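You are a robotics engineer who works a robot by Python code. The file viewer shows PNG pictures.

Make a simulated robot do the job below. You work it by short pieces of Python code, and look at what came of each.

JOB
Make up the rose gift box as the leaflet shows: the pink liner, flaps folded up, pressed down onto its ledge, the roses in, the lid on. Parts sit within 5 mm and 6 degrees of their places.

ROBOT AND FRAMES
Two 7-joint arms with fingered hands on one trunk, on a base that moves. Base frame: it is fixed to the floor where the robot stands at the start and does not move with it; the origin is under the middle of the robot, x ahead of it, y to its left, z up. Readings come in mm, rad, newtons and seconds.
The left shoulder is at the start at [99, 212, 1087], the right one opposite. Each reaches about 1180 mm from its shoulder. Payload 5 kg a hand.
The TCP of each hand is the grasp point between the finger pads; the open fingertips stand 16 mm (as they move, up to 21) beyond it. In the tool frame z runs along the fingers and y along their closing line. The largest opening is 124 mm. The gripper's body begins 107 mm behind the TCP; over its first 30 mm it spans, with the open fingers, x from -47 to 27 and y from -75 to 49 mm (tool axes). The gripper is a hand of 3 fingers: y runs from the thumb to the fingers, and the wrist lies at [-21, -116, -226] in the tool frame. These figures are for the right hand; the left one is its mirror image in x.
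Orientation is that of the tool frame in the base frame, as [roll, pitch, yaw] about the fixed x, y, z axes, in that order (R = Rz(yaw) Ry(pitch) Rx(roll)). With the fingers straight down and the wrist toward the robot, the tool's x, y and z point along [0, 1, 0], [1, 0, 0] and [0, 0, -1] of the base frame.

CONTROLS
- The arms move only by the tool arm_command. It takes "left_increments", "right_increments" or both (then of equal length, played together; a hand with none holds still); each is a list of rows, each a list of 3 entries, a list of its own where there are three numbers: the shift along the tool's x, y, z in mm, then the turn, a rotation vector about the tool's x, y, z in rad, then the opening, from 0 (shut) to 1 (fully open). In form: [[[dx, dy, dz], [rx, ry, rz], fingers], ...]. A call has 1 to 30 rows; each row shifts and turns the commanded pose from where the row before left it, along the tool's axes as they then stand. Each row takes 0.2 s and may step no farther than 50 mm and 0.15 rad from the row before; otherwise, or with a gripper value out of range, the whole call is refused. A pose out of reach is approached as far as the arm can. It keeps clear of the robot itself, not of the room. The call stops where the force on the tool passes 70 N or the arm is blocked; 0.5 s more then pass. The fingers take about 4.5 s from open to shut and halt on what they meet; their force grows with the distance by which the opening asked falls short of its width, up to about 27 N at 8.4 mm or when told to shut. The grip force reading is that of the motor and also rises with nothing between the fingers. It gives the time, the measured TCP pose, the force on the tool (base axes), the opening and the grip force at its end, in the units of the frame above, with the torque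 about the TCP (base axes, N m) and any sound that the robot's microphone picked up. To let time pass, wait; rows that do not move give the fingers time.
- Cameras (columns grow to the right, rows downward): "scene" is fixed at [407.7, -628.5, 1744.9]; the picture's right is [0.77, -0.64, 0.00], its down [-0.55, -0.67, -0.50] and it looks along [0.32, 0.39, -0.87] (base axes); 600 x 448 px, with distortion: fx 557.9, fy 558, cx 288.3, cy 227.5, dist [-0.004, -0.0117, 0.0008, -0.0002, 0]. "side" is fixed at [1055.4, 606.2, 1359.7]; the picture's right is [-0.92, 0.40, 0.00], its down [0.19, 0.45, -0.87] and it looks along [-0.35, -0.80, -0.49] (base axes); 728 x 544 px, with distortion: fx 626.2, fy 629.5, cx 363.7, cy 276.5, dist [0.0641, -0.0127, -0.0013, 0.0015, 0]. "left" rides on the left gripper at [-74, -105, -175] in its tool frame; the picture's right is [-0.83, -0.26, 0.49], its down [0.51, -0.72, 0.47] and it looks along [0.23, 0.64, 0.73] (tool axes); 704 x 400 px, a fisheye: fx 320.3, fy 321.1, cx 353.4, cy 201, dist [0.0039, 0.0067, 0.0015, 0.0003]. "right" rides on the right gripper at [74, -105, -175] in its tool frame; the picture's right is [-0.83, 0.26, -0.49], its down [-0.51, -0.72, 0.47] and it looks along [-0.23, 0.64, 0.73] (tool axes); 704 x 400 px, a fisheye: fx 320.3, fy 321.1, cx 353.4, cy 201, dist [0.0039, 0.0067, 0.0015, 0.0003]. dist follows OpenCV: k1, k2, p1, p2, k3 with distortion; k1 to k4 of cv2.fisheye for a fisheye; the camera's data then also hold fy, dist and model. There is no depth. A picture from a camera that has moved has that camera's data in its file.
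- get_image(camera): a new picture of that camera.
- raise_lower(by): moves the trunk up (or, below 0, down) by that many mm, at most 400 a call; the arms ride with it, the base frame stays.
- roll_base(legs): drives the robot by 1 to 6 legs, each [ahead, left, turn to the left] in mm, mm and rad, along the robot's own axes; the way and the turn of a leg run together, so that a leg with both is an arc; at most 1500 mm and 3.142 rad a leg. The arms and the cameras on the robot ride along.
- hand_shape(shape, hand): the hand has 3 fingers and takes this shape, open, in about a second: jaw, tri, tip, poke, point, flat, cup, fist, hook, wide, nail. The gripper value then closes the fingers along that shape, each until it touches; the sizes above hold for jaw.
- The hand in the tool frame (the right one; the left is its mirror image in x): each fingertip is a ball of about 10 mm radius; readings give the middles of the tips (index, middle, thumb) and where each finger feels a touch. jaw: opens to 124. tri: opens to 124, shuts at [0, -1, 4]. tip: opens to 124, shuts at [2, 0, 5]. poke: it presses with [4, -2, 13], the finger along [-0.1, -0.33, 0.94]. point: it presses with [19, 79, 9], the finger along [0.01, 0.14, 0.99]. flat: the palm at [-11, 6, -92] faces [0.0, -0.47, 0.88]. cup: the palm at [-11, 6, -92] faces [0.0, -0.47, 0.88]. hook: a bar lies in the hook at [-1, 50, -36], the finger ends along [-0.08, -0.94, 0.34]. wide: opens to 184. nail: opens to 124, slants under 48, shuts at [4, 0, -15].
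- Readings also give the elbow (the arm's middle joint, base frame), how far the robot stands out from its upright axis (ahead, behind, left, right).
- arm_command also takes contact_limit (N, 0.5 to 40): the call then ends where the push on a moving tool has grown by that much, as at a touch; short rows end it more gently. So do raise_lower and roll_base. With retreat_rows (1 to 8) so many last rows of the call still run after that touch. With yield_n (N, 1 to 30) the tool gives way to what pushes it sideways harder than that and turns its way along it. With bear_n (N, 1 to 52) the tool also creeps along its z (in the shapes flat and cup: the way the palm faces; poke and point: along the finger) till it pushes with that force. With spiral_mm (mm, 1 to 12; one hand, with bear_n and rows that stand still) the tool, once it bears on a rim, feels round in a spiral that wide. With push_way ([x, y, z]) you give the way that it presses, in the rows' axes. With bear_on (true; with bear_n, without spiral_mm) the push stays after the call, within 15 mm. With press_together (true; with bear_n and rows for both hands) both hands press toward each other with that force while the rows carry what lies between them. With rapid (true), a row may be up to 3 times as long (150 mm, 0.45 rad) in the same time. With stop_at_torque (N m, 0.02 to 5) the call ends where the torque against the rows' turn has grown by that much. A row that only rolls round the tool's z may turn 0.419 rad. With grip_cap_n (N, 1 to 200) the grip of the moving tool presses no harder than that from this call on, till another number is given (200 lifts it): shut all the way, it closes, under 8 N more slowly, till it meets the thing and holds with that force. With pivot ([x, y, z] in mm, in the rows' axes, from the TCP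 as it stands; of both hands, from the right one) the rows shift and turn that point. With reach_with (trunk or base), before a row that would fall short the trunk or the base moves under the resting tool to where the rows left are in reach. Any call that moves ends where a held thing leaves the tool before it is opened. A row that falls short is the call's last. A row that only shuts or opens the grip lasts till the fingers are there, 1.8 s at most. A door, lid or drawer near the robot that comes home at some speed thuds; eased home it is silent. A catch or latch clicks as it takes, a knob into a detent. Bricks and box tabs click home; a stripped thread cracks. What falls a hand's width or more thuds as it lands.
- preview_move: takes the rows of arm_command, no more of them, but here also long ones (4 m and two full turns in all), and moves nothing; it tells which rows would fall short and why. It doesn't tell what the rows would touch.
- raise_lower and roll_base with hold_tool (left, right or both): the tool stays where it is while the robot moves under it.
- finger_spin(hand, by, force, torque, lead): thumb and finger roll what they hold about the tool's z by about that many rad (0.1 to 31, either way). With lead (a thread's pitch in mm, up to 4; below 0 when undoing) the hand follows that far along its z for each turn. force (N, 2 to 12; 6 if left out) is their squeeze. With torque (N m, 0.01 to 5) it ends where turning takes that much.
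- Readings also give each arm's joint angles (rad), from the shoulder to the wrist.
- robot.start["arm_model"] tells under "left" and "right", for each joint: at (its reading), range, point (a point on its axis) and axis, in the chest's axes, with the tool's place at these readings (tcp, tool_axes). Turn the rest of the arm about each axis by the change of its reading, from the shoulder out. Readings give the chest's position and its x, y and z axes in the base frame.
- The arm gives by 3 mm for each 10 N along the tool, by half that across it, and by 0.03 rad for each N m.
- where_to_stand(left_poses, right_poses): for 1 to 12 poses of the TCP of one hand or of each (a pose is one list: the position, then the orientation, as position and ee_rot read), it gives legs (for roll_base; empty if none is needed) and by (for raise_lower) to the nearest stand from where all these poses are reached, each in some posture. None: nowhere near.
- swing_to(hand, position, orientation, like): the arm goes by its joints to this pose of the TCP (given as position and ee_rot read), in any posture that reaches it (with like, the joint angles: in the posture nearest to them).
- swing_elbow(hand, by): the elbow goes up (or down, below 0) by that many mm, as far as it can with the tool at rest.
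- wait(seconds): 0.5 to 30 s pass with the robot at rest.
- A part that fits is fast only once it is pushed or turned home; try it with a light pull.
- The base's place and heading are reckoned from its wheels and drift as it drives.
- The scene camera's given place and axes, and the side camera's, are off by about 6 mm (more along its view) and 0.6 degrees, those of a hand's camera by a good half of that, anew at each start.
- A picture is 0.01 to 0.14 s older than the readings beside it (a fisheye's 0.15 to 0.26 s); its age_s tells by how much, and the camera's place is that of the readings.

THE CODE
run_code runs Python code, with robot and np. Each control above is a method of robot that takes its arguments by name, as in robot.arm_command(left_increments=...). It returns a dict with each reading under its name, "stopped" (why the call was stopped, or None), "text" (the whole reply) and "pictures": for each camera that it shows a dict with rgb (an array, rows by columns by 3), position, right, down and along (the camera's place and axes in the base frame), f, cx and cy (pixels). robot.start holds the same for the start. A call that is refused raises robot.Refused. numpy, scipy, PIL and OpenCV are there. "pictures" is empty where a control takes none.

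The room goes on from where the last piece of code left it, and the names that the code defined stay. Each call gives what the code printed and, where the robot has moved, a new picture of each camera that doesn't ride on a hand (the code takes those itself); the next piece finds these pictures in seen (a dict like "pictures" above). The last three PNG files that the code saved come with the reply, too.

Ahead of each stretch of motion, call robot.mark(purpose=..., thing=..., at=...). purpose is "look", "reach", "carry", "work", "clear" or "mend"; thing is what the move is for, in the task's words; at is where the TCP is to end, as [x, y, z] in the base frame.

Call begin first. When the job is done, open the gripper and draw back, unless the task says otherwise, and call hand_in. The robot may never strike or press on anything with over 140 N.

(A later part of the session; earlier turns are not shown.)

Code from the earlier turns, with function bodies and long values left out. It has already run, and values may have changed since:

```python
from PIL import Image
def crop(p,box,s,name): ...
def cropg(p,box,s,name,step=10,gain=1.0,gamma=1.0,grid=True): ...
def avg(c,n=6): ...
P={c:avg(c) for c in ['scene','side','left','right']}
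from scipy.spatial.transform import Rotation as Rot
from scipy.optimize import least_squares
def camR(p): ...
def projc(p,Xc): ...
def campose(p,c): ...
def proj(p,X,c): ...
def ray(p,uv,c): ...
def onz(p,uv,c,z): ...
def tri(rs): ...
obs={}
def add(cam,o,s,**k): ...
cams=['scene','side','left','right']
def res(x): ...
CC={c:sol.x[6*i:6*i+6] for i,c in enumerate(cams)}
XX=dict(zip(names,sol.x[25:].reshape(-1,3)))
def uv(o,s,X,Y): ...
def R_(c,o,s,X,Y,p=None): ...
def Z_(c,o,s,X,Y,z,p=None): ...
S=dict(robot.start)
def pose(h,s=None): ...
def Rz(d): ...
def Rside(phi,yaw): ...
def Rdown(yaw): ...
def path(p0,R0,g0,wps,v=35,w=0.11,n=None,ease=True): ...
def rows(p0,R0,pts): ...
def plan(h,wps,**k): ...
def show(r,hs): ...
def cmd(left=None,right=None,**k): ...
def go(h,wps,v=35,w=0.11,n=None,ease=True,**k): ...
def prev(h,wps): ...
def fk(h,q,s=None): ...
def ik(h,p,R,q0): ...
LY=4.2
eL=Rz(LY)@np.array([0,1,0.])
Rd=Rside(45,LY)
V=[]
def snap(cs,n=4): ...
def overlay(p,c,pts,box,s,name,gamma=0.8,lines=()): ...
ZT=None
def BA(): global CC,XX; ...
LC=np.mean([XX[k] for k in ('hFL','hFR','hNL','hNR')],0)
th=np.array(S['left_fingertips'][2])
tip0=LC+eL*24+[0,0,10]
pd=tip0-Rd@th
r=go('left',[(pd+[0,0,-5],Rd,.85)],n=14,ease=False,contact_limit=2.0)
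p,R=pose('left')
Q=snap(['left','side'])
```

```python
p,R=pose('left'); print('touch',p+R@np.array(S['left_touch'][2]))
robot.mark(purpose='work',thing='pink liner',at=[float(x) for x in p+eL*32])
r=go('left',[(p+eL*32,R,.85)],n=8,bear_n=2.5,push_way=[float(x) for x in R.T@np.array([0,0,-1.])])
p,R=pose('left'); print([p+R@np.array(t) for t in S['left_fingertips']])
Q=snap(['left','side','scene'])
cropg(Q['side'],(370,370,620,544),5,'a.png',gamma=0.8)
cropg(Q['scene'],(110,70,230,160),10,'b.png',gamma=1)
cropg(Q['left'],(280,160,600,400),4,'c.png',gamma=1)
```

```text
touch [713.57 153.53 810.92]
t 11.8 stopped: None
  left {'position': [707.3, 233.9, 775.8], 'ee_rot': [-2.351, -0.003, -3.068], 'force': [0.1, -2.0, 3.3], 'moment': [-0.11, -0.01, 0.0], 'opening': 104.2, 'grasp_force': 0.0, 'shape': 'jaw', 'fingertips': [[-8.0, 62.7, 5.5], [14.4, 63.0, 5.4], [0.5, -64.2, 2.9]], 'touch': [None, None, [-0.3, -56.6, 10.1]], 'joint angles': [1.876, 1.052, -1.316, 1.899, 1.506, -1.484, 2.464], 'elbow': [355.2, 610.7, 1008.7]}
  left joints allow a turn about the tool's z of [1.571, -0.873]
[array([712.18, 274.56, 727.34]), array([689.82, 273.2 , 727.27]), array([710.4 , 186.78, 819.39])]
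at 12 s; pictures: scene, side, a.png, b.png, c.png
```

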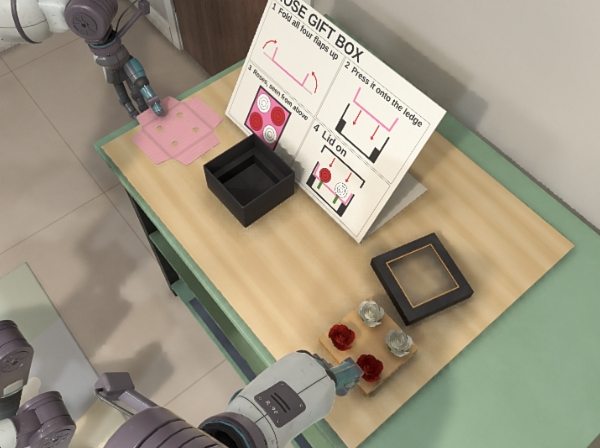

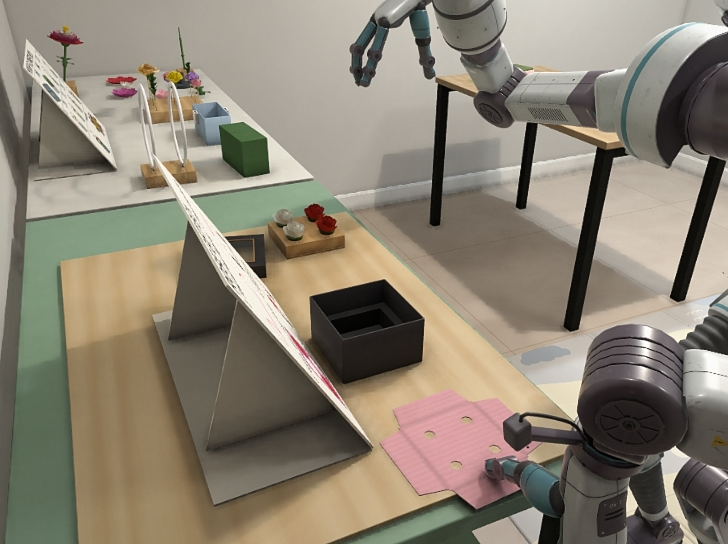

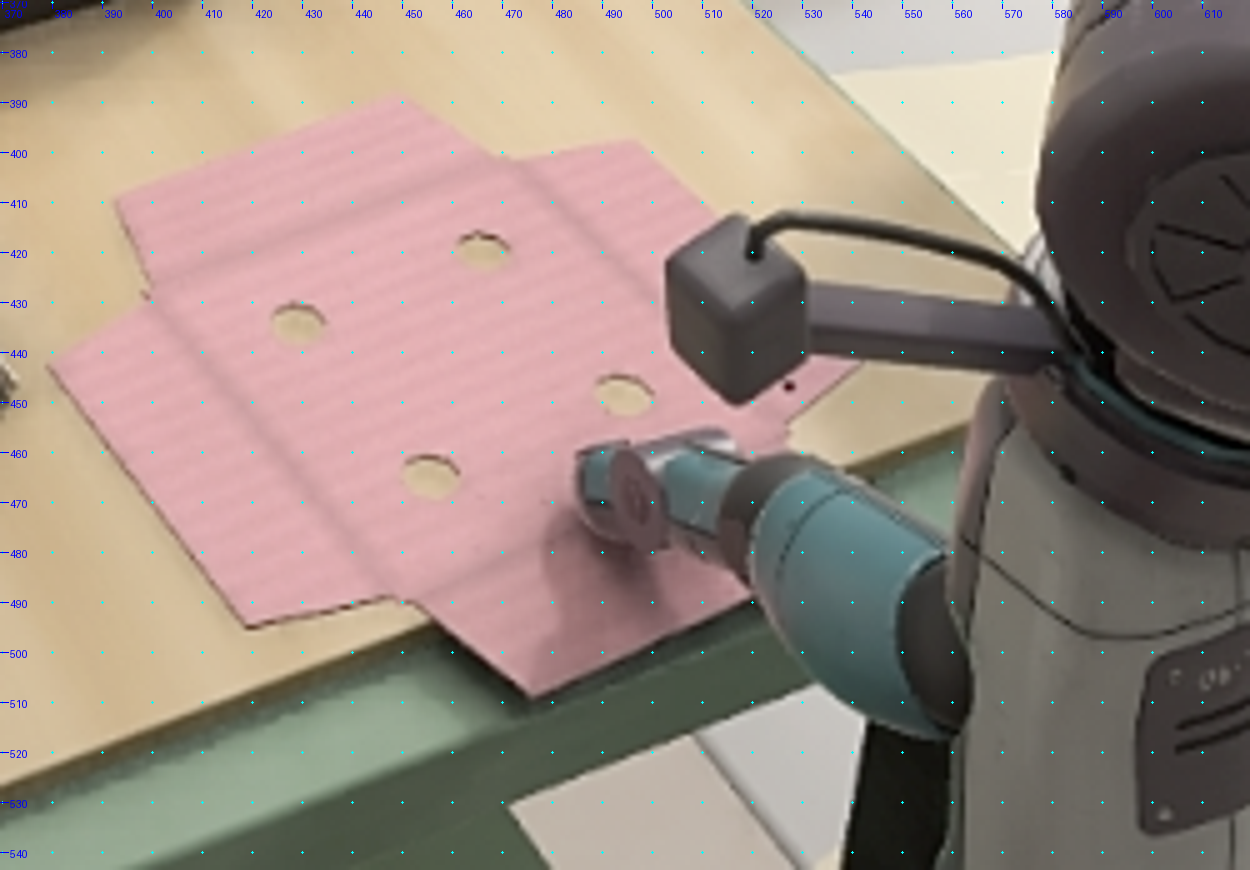

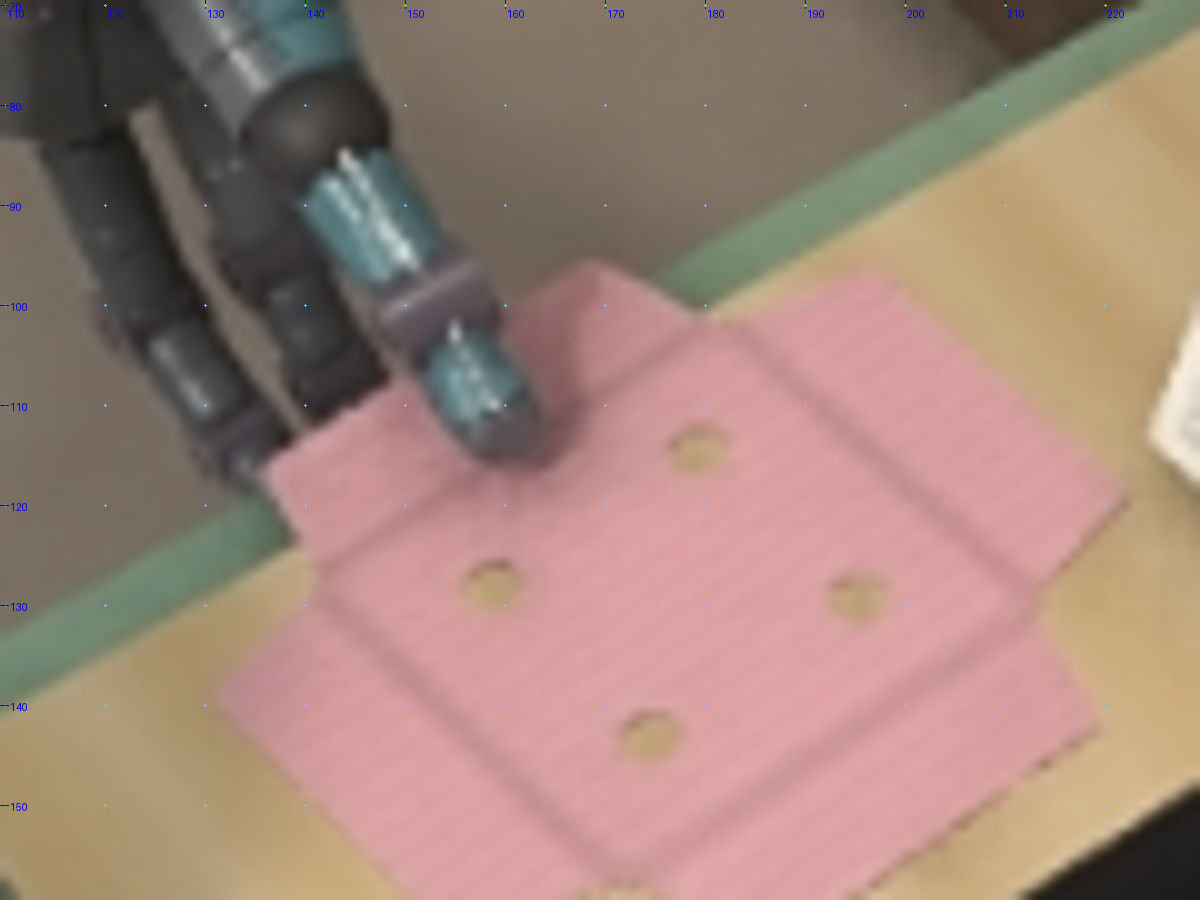

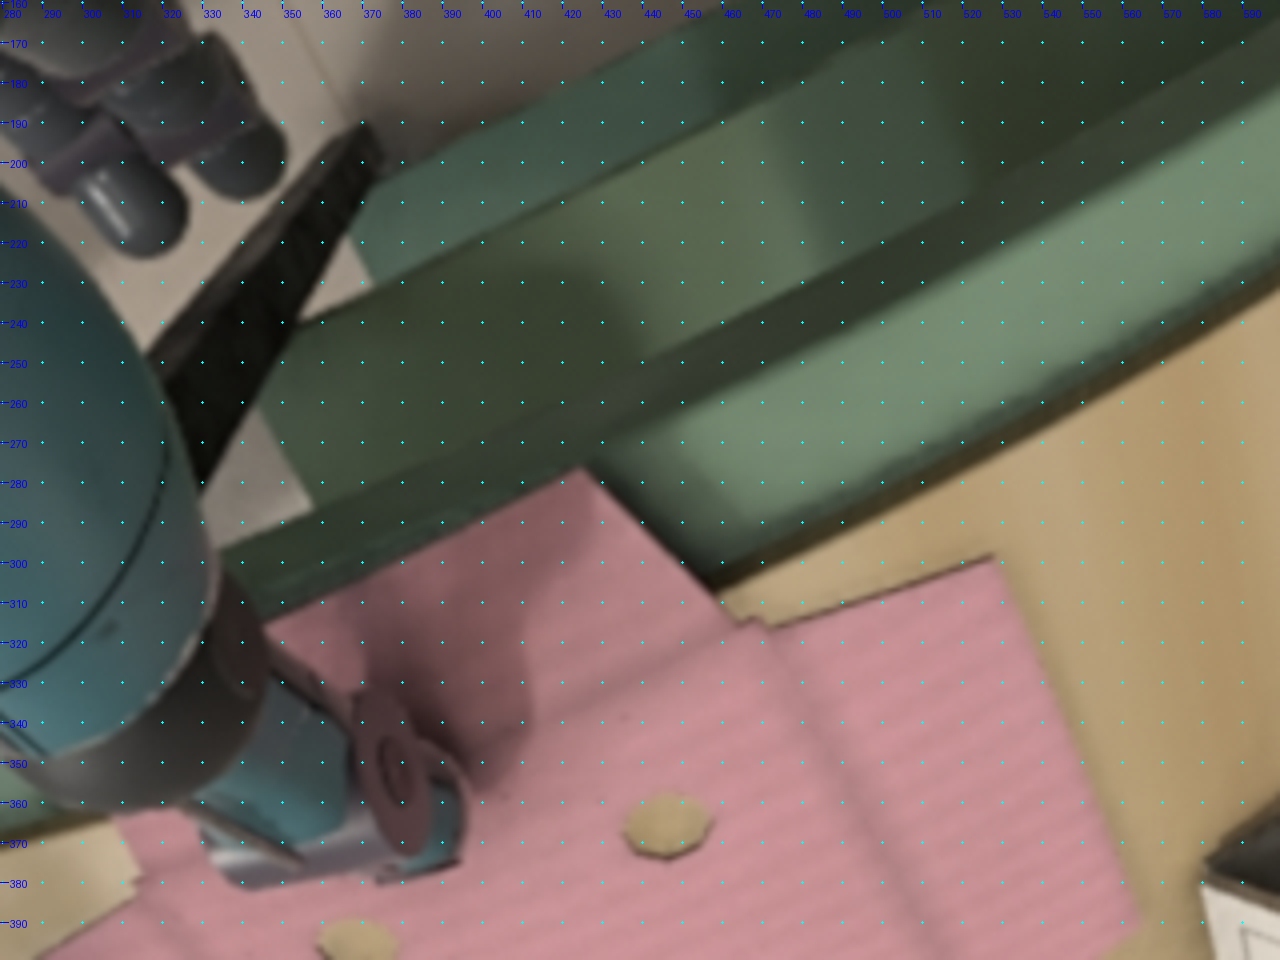

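```python
P['left2']=Q['left']
add('left2',(280,160),4,hFL=(667,826),fLF=(582,465),fFL=(994,557),fFR=(1144,921),leafBL=(1200,884))
ZT=810.0
BA()
p,R=pose('left')
th=np.array([0,-63.8,3.6]); hole=XX['hNL'].copy(); hole[2]=820.5
ph=hole-R@th; print(hole,ph)
robot.mark(purpose='mend',thing='pink liner',at=[float(x) for x in ph])
r=go('left',[(p+[-3,-4,9],R,.85),(ph+[3,4,9],R,.85),(ph+[0,0,3],R,.85)],v=10)
r=go('left',[(ph+[0,0,-5],R,.85)],n=8,ease=False,contact_limit=2.0)
p,R=pose('left'); print([p+R@np.array(t) for t in S['left_fingertips']])
Q=snap(['left','side','scene'])
cropg(Q['side'],(370,370,620,544),5,'a.png',gamma=0.8)
cropg(Q['scene'],(110,70,230,160),10,'b.png',gamma=1)
```

```text
zt 810.1034541836013 rms 0.6405629953558558
scene [ 0.98 -1.61  4.85] [0.18 0.37 0.81]
side [1.8  2.12 4.9 ] [-0.14 -0.22 -0.2 ]
left [-0.78  0.18  5.62] [ 0.09  0.14 -0.1 ]
right [-0.36 -0.24 -1.38] [ 0.02  0.09 -0.17]
h [714.35 128.31 811.24]
bt [742.9  -95.01 882.78]
lt [ 864.54 -445.81  833.43]
[684.66 154.2  820.5 ] [681.05 201.5  777.69]
t 13.6 stopped: None
  left {'position': [680.8, 199.4, 780.0], 'ee_rot': [-2.354, -0.002, -3.068], 'force': [0.1, -0.1, -0.2], 'moment': [0.0, -0.01, 0.01], 'opening': 105.7, 'grasp_force': 0.1, 'shape': 'jaw', 'fingertips': [[-8.0, 62.7, 5.5], [14.4, 63.0, 5.4], [0.0, -62.7, 4.6]], 'joint angles': [1.869, 1.04, -1.309, 1.986, 1.489, -1.496, 2.562], 'elbow': [360.6, 606.3, 1010.3]}
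  left joints allow a turn about the tool's z of [1.745, -0.698]
t 15.9 stopped: stopped in row 8 (left hand): the force on the tool changed by as much as was asked; the commanded pose now lies on the row's line, as far along as the tool got
  left {'position': [681.2, 200.9, 774.7], 'ee_rot': [-2.351, -0.003, -3.069], 'force': [0.3, 0.9, 2.1], 'moment': [-0.09, 0.01, 0.04], 'opening': 107.5, 'grasp_force': 0.1, 'shape': 'jaw', 'fingertips': [[-8.0, 62.7, 5.5], [14.4, 63.0, 5.4], [0.5, -64.3, 3.8]], 'touch': [None, None, [1.8, -55.9, 8.2]], 'joint angles': [1.861, 1.042, -1.309, 1.981, 1.484, -1.487, 2.557], 'elbow': [358.2, 607.5, 1005.1]}
  left joints allow a turn about the tool's z of [1.745, -0.698]
  stopped in row 8 (left hand) the force on the tool changed by as much as was asked; the commanded pose now lies on the row's line, as far along as the tool got
[array([686.12, 241.56, 726.24]), array([663.76, 240.22, 726.17]), array([684.31, 153.07, 817.73])]
at 16 s; pictures: scene, side, a.png, b.png
```

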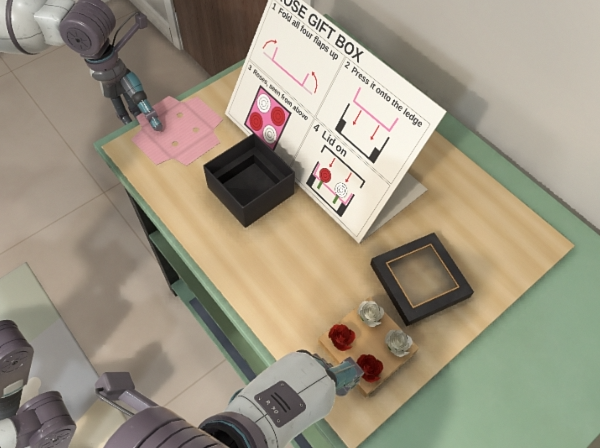

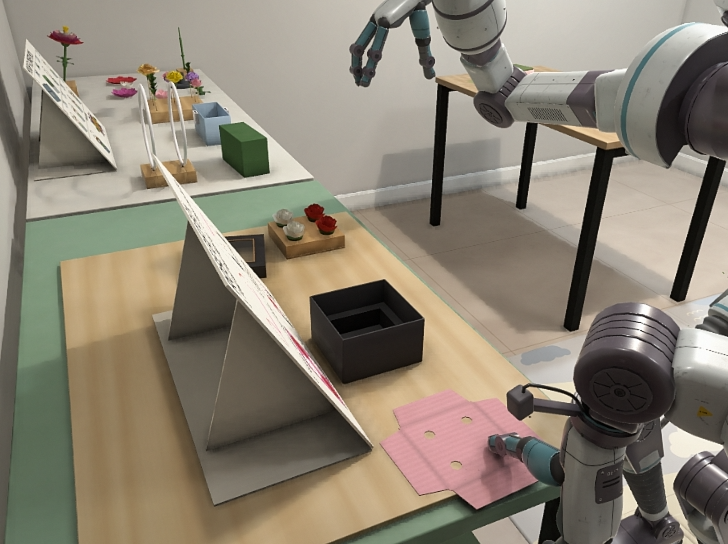

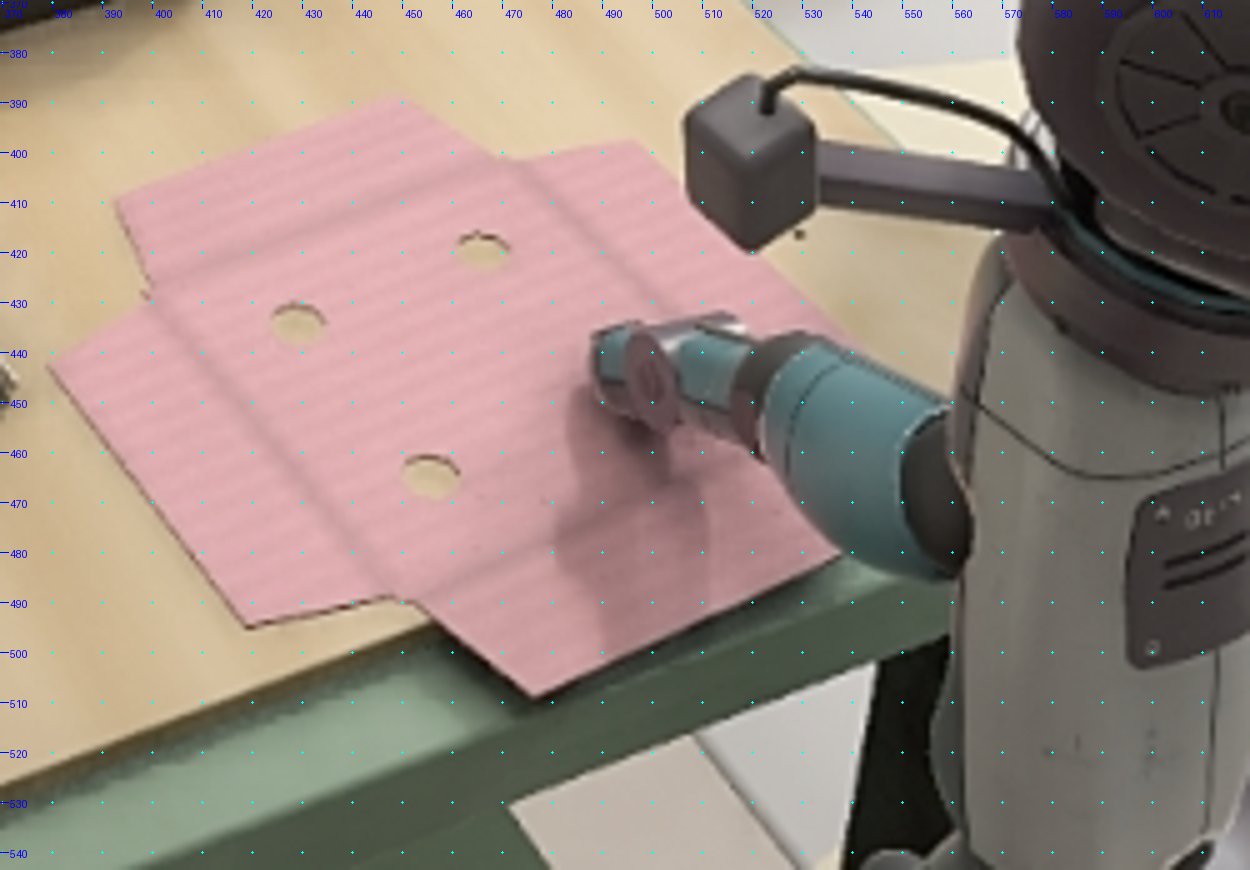

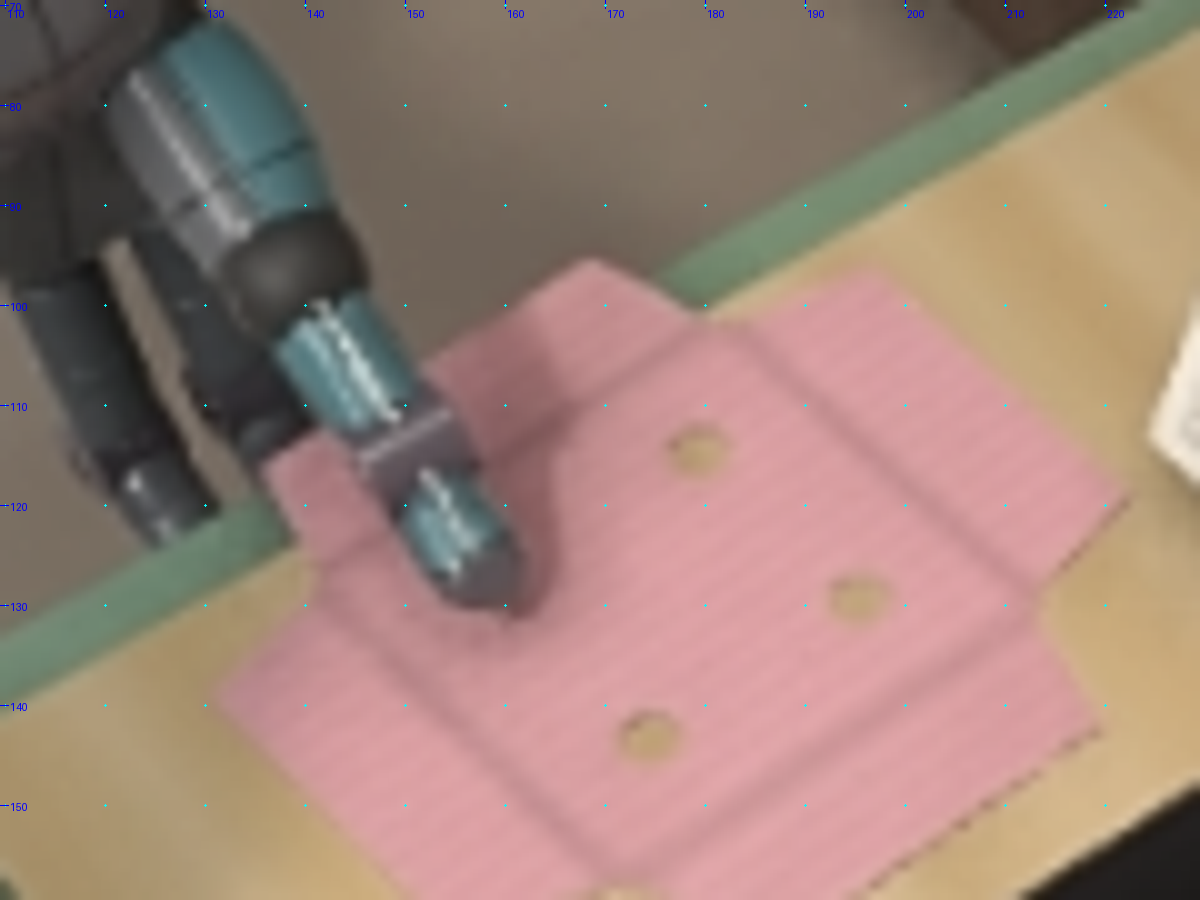

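```python
p,R=pose('left'); t=p+[-8,35,0]
robot.mark(purpose='work',thing='pink liner',at=[float(x) for x in t])
r=go('left',[(t,R,.85)],n=10,bear_n=2.5,push_way=[float(x) for x in R.T@np.array([0,0,-1.])])
p,R=pose('left'); print([p+R@np.array(t) for t in S['left_fingertips']])
Q=snap(['left','side','scene'])
cropg(Q['side'],(370,370,620,544),5,'a.png',gamma=0.8)
cropg(Q['scene'],(110,70,230,160),10,'b.png',gamma=1)
cropg(Q['left'],(280,160,600,400),4,'c.png',gamma=1)
```

```text
t 18.4 stopped: None
  left {'position': [673.4, 237.0, 774.3], 'ee_rot': [-2.351, -0.003, -3.069], 'force': [0.6, -0.9, 2.3], 'moment': [-0.07, 0.02, 0.05], 'opening': 105.4, 'grasp_force': 0.0, 'shape': 'jaw', 'fingertips': [[-8.0, 62.7, 5.5], [14.4, 63.0, 5.4], [-0.5, -62.6, 4.4]], 'touch': [None, None, [0.8, -55.8, 9.3]], 'joint angles': [1.843, 1.108, -1.292, 1.99, 1.499, -1.482, 2.499], 'elbow': [332.6, 622.6, 1010.4]}
  left joints allow a turn about the tool's z of [1.745, -0.873]
[array([678.32, 277.66, 725.84]), array([655.96, 276.32, 725.77]), array([677.44, 190.01, 815.7 ])]
at 19 s; pictures: scene, side, a.png, b.png, c.png
```

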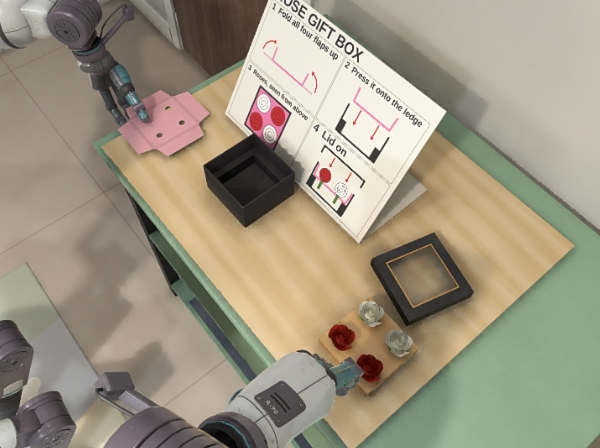

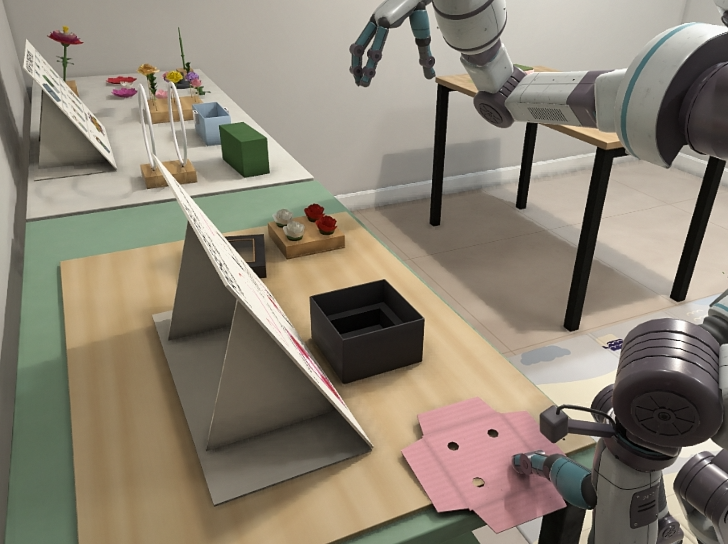

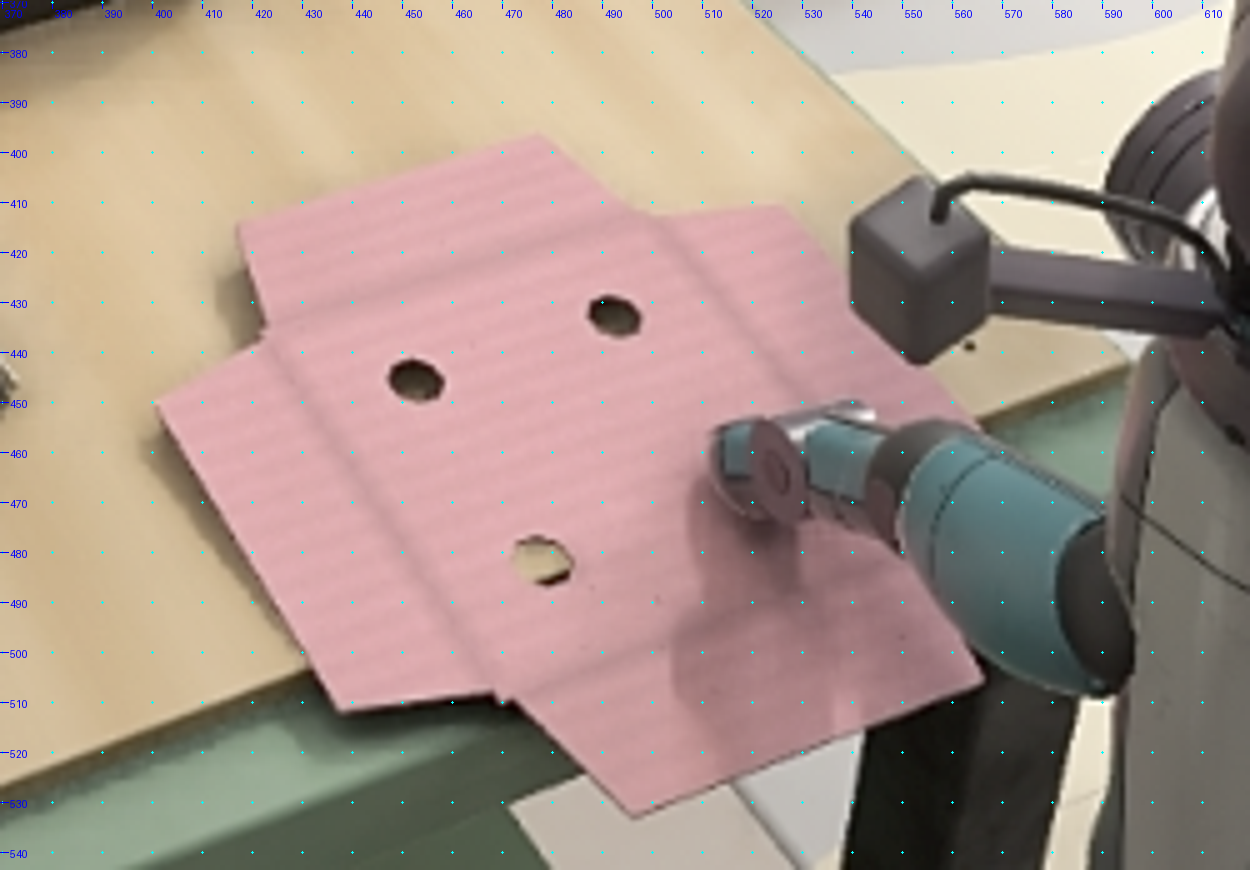

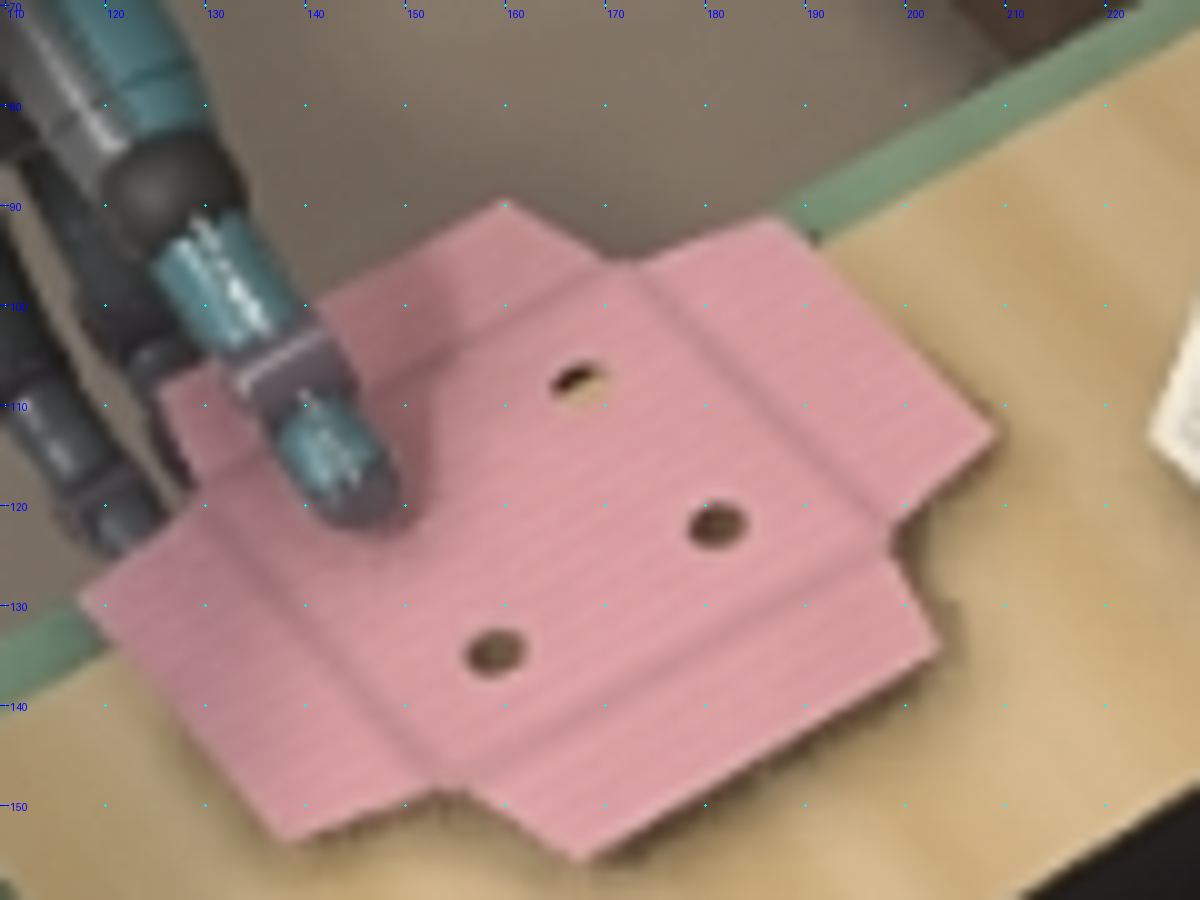

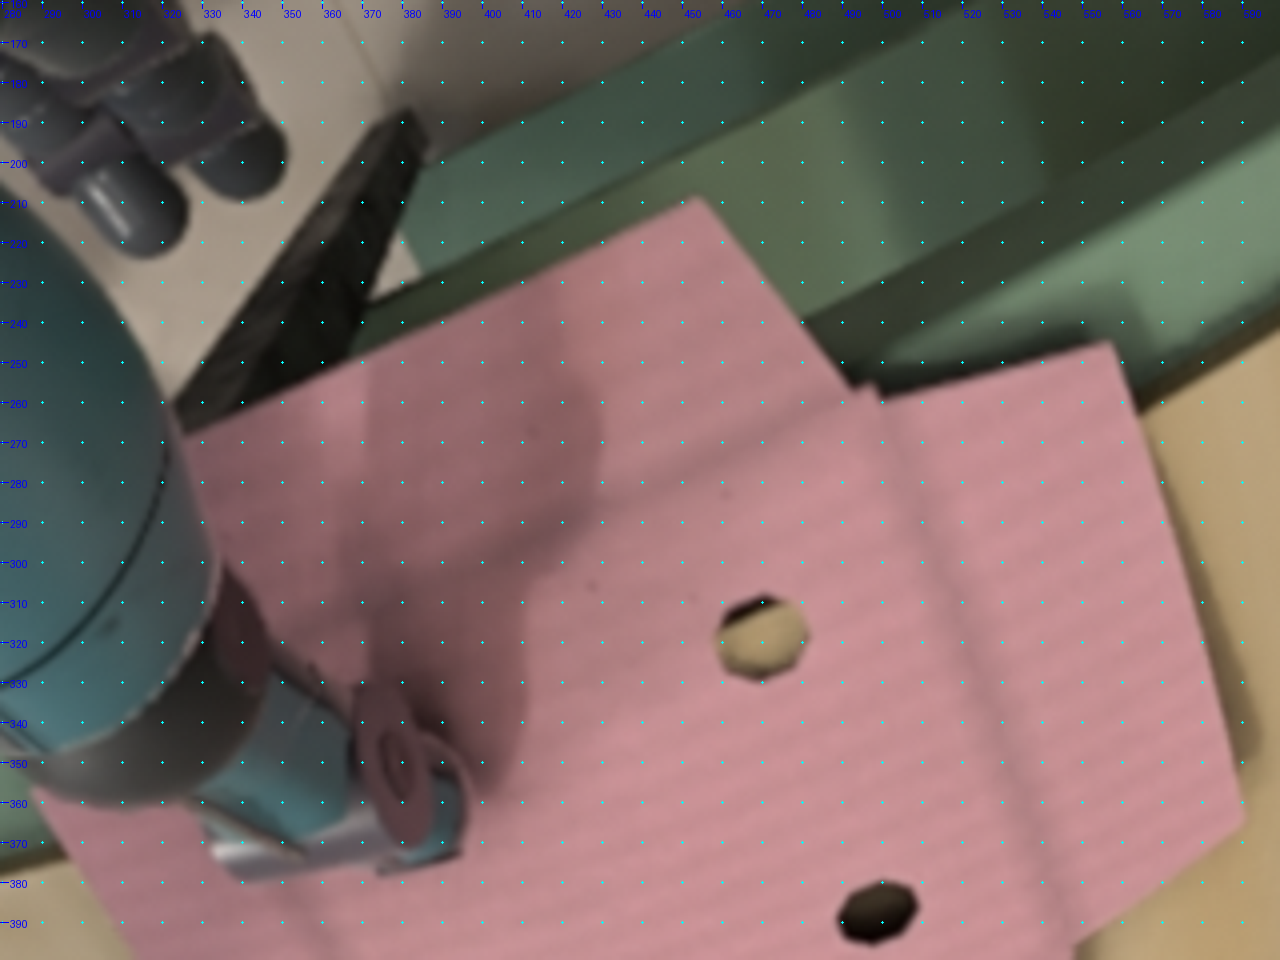

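```python
LM={'hFL':(28,28),'hFR':(28,-28),'hNL':(-28,28),'hNR':(-28,-28),'fFL':(89.2,45),'fFR':(89.2,-45),'fNL':(-89.2,45),'fNR':(-89.2,-45),'fLF':(45,89.2),'fLN':(-45,89.2),'fRF':(45,-89.2),'fRN':(-45,-89.2)}
LM={k:np.array([*v,0.]) for k,v in LM.items()}
def fitpose(M,views,x0):
    def f(x):
        R=Rot.from_euler('xyz',x[3:],degrees=True).as_matrix(); r=[]
        for c,p,o,s,d in views:
            r+=list((proj(p,np.array([x[:3]+R@M[k] for k in d]),CC[c])-np.array([uv(o,s,*d[k]) for k in d])).ravel())
        return r
    s=least_squares(f,np.array(x0,float),loss='soft_l1'); print('fit',s.x,'rms',np.sqrt(np.mean(s.fun**2))); return s.x
vs=[('side',Q['side'],(370,370),5,dict(hNR=(615,316),hFR=(416,381),hFL=(541,560),fRN=(539,132),fRF=(235,223),fNR=(782,205),fLN=(985,682),fLF=(634,819),fFL=(341,713),fFR=(152,401))),
('scene',Q['scene'],(110,70),10,dict(hNR=(495,652),hFR=(717,525),hFL=(580,387),fRN=(578,862),fRF=(943,648),fNR=(284,843),fNL=(73,599),fLN=(154,388),fLF=(505,197),fFL=(774,213),fFR=(1000,433))),
('left',Q['left'],(280,160),4,dict(hFL=(762,637),hFR=(877,912),fLF=(699,195),fFL=(1112,342),fFR=(1246,820)))]
LP=fitpose(LM,vs,[710,160,812,0,0,0])
print('green edge by left cam',[Z_('left',(280,160),4,*q,805,p=Q['left']) for q in [(930,322),(1270,140)]],'by side',Z_('side',(370,370),5,10,870,805,p=Q['side']),Z_('side',(400,420),6,800,423,805), 'scene',Z_('scene',(85,50),7,350,492,805))
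print('green bottom',[Z_('left',(280,160),4,*q,z,p=Q['left']) for q in [(810,318)] for z in (785,780,775)])
```

```text
fit [703.02 163.06 813.83  -4.57  -0.24  -0.31] rms 0.37431770167407397
green edge by left cam [array([770.11, 220.7 , 805.  ]), array([827.71, 219.32, 805.  ])] by side [870.95 210.21 805.  ] [677.2  219.11 805.  ] scene [657.99 212.78 805.  ]
green bottom [array([756.78, 221.34, 785.  ]), array([757.18, 219.38, 780.  ]), array([757.58, 217.41, 775.  ])]
at 19 s; pictures: none, as the robot has not moved
```

```python
p,R=pose('left')
Rp=Rside(0,-0.3); pg=np.array([703.4,246.0,810.0])
robot.mark(purpose='reach',thing='pink liner',at=[float(x) for x in pg])
r=go('left',[(p+[2,1,14],Rside(41,3.5),.82),(pg,Rp,.2)],v=10,w=0.075)
p,R=pose('left'); print([p+R@np.array(t) for t in S['left_fingertips']])
Q=snap(['left','side','scene'])
OL=['fFL','fFR','fRF','fRN','fNR','fNL','fLN','fLF']
def lpts(x): 
    R=Rot.from_euler('xyz',x[3:],degrees=True).as_matrix(); return [x[:3]+R@v for v in LM.values()]
x=np.array([703,163,811,0,0,-.3])
overlay(Q['side'],CC['side'],lpts(x),(370,370,620,544),5,'a.png')
overlay(Q['scene'],CC['scene'],lpts(x),(100,60,230,170),8,'b.png')
overlay(Q['left'],CC['left'],lpts(x),(250,100,704,400),3,'c.png')
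```

```text
t 22.3 stopped: None
  left {'position': [703.7, 245.0, 810.4], 'ee_rot': [-1.576, 0.002, 3.138], 'force': [-0.3, -0.1, 0.0], 'moment': [0.01, -0.01, 0.02], 'opening': 26.5, 'grasp_force': 6.1, 'shape': 'jaw', 'fingertips': [[-8.2, 18.1, 3.9], [14.3, 21.9, 3.7], [1.0, -20.6, 2.7]], 'joint angles': [1.571, 1.187, -1.107, 1.714, 2.222, -1.133, 1.798], 'elbow': [277.5, 644.3, 976.9]}
  left joints allow a turn about the tool's z of [4.363, -1.571]
[array([711.92, 241.16, 792.3 ]), array([689.43, 241.47, 788.45]), array([702.65, 242.2 , 830.98])]
at 22 s; pictures: scene, side, a.png, b.png, c.png
```

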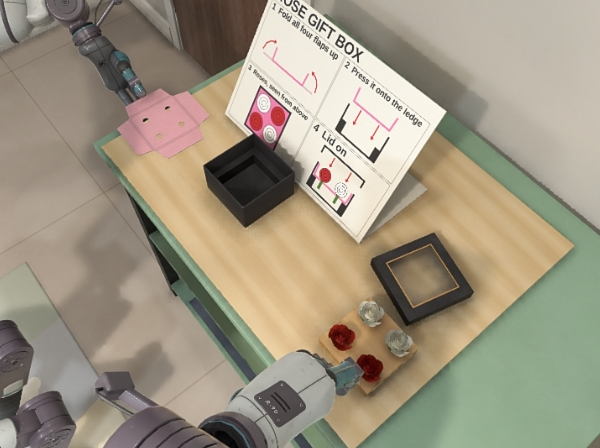

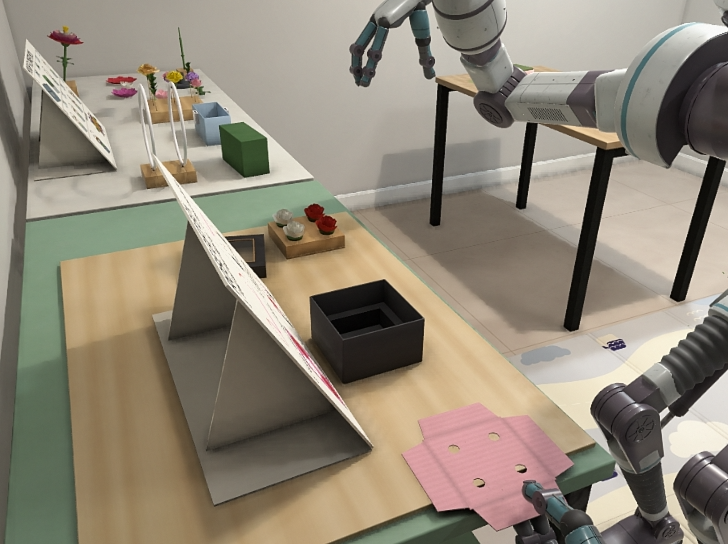

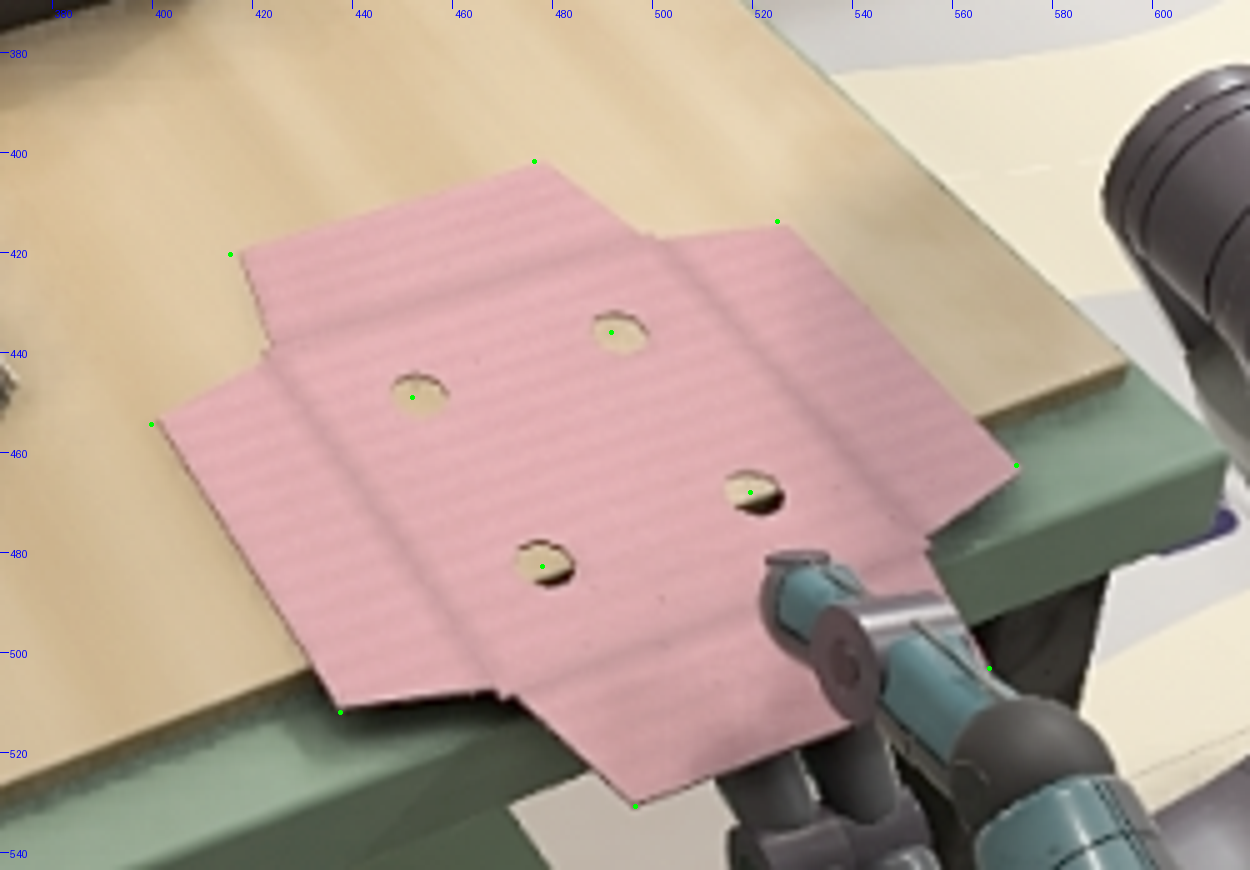

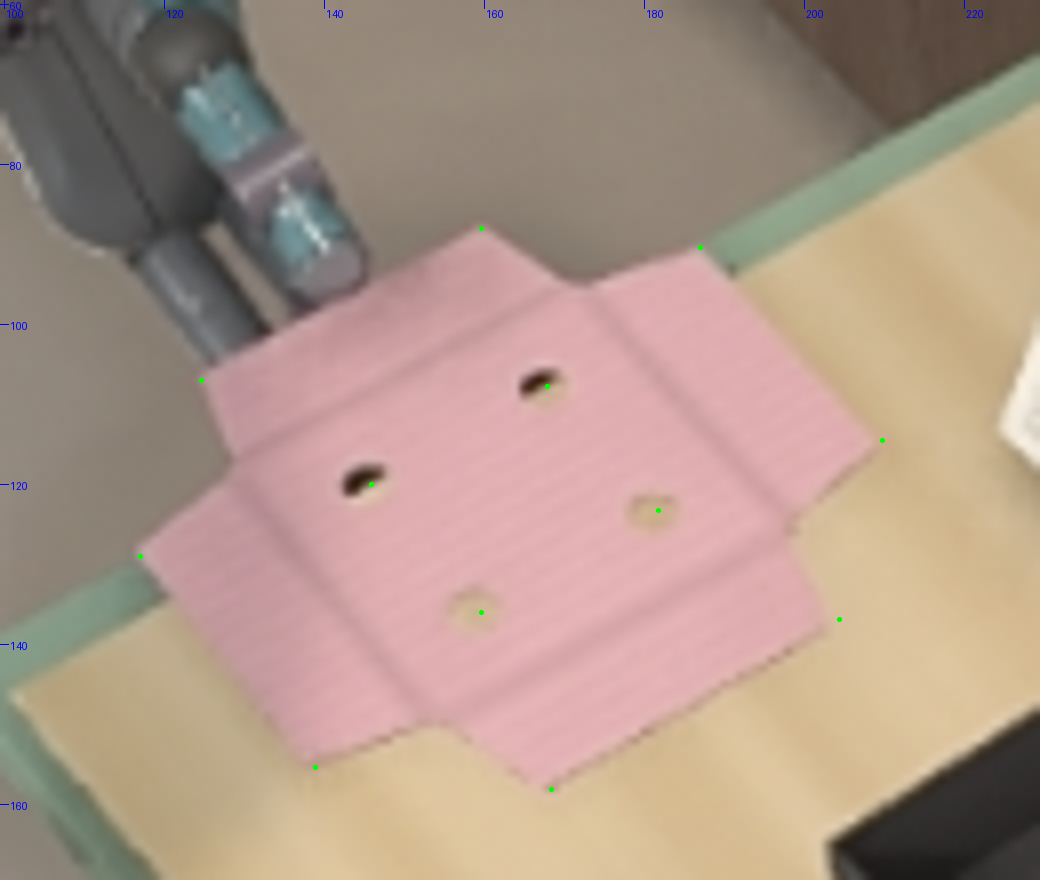

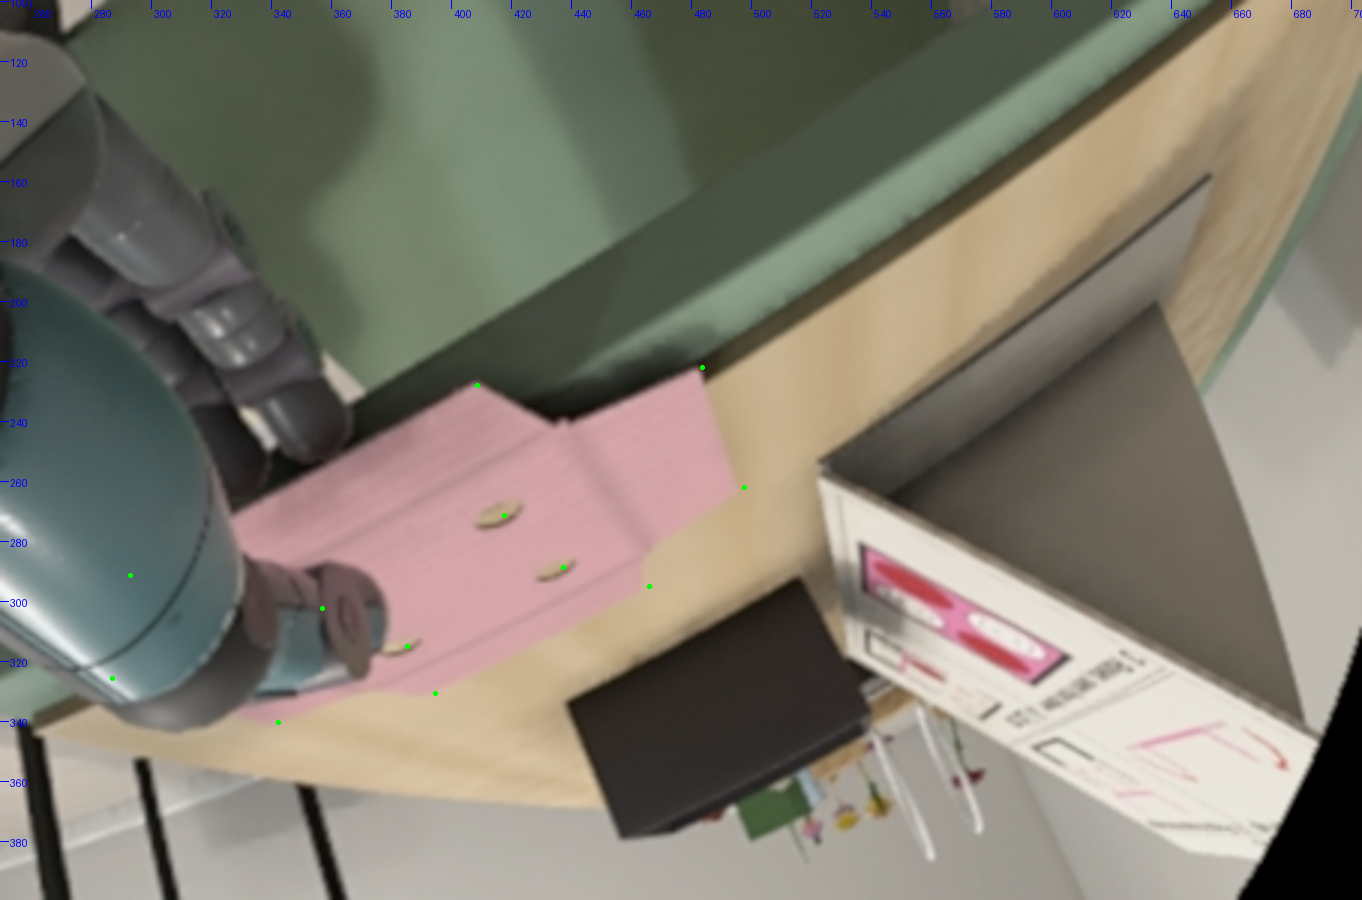

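```python
Z=[0.,0.,0.]
r=cmd(left=[[[0,0,0.5],Z,0.1],[Z,Z,0.0],[Z,Z,0.0]],grip_cap_n=14)
Q=snap(['left','side','scene'])
overlay(Q['side'],CC['side'],lpts(x),(370,340,620,544),5,'a.png')
overlay(Q['left'],CC['left'],lpts(x),(250,100,704,400),3,'c.png')
```

```text
t 24.6 stopped: None
  left {'position': [703.5, 245.1, 810.4], 'ee_rot': [-1.577, 0.003, 3.137], 'force': [-1.0, -0.2, 0.0], 'mean force': [-0.09, -0.07, -0.07], 'moment': [0.0, -0.03, 0.02], 'opening': 0.1, 'grasp_force': 14.0, 'shape': 'jaw', 'fingertips': [[-8.3, 6.0, 4.4], [16.0, 6.3, 4.4], [0.2, -9.5, 3.1]], 'touch': [[-8.4, -0.9, 4.5], [14.5, -0.1, 3.9], [0.4, -1.9, 4.3]], 'joint angles': [1.571, 1.187, -1.107, 1.714, 2.22, -1.133, 1.798], 'elbow': [277.5, 644.3, 976.9]}
  left joints allow a turn about the tool's z of [4.363, -1.571]
at 25 s; pictures: scene, side, a.png, c.png
```

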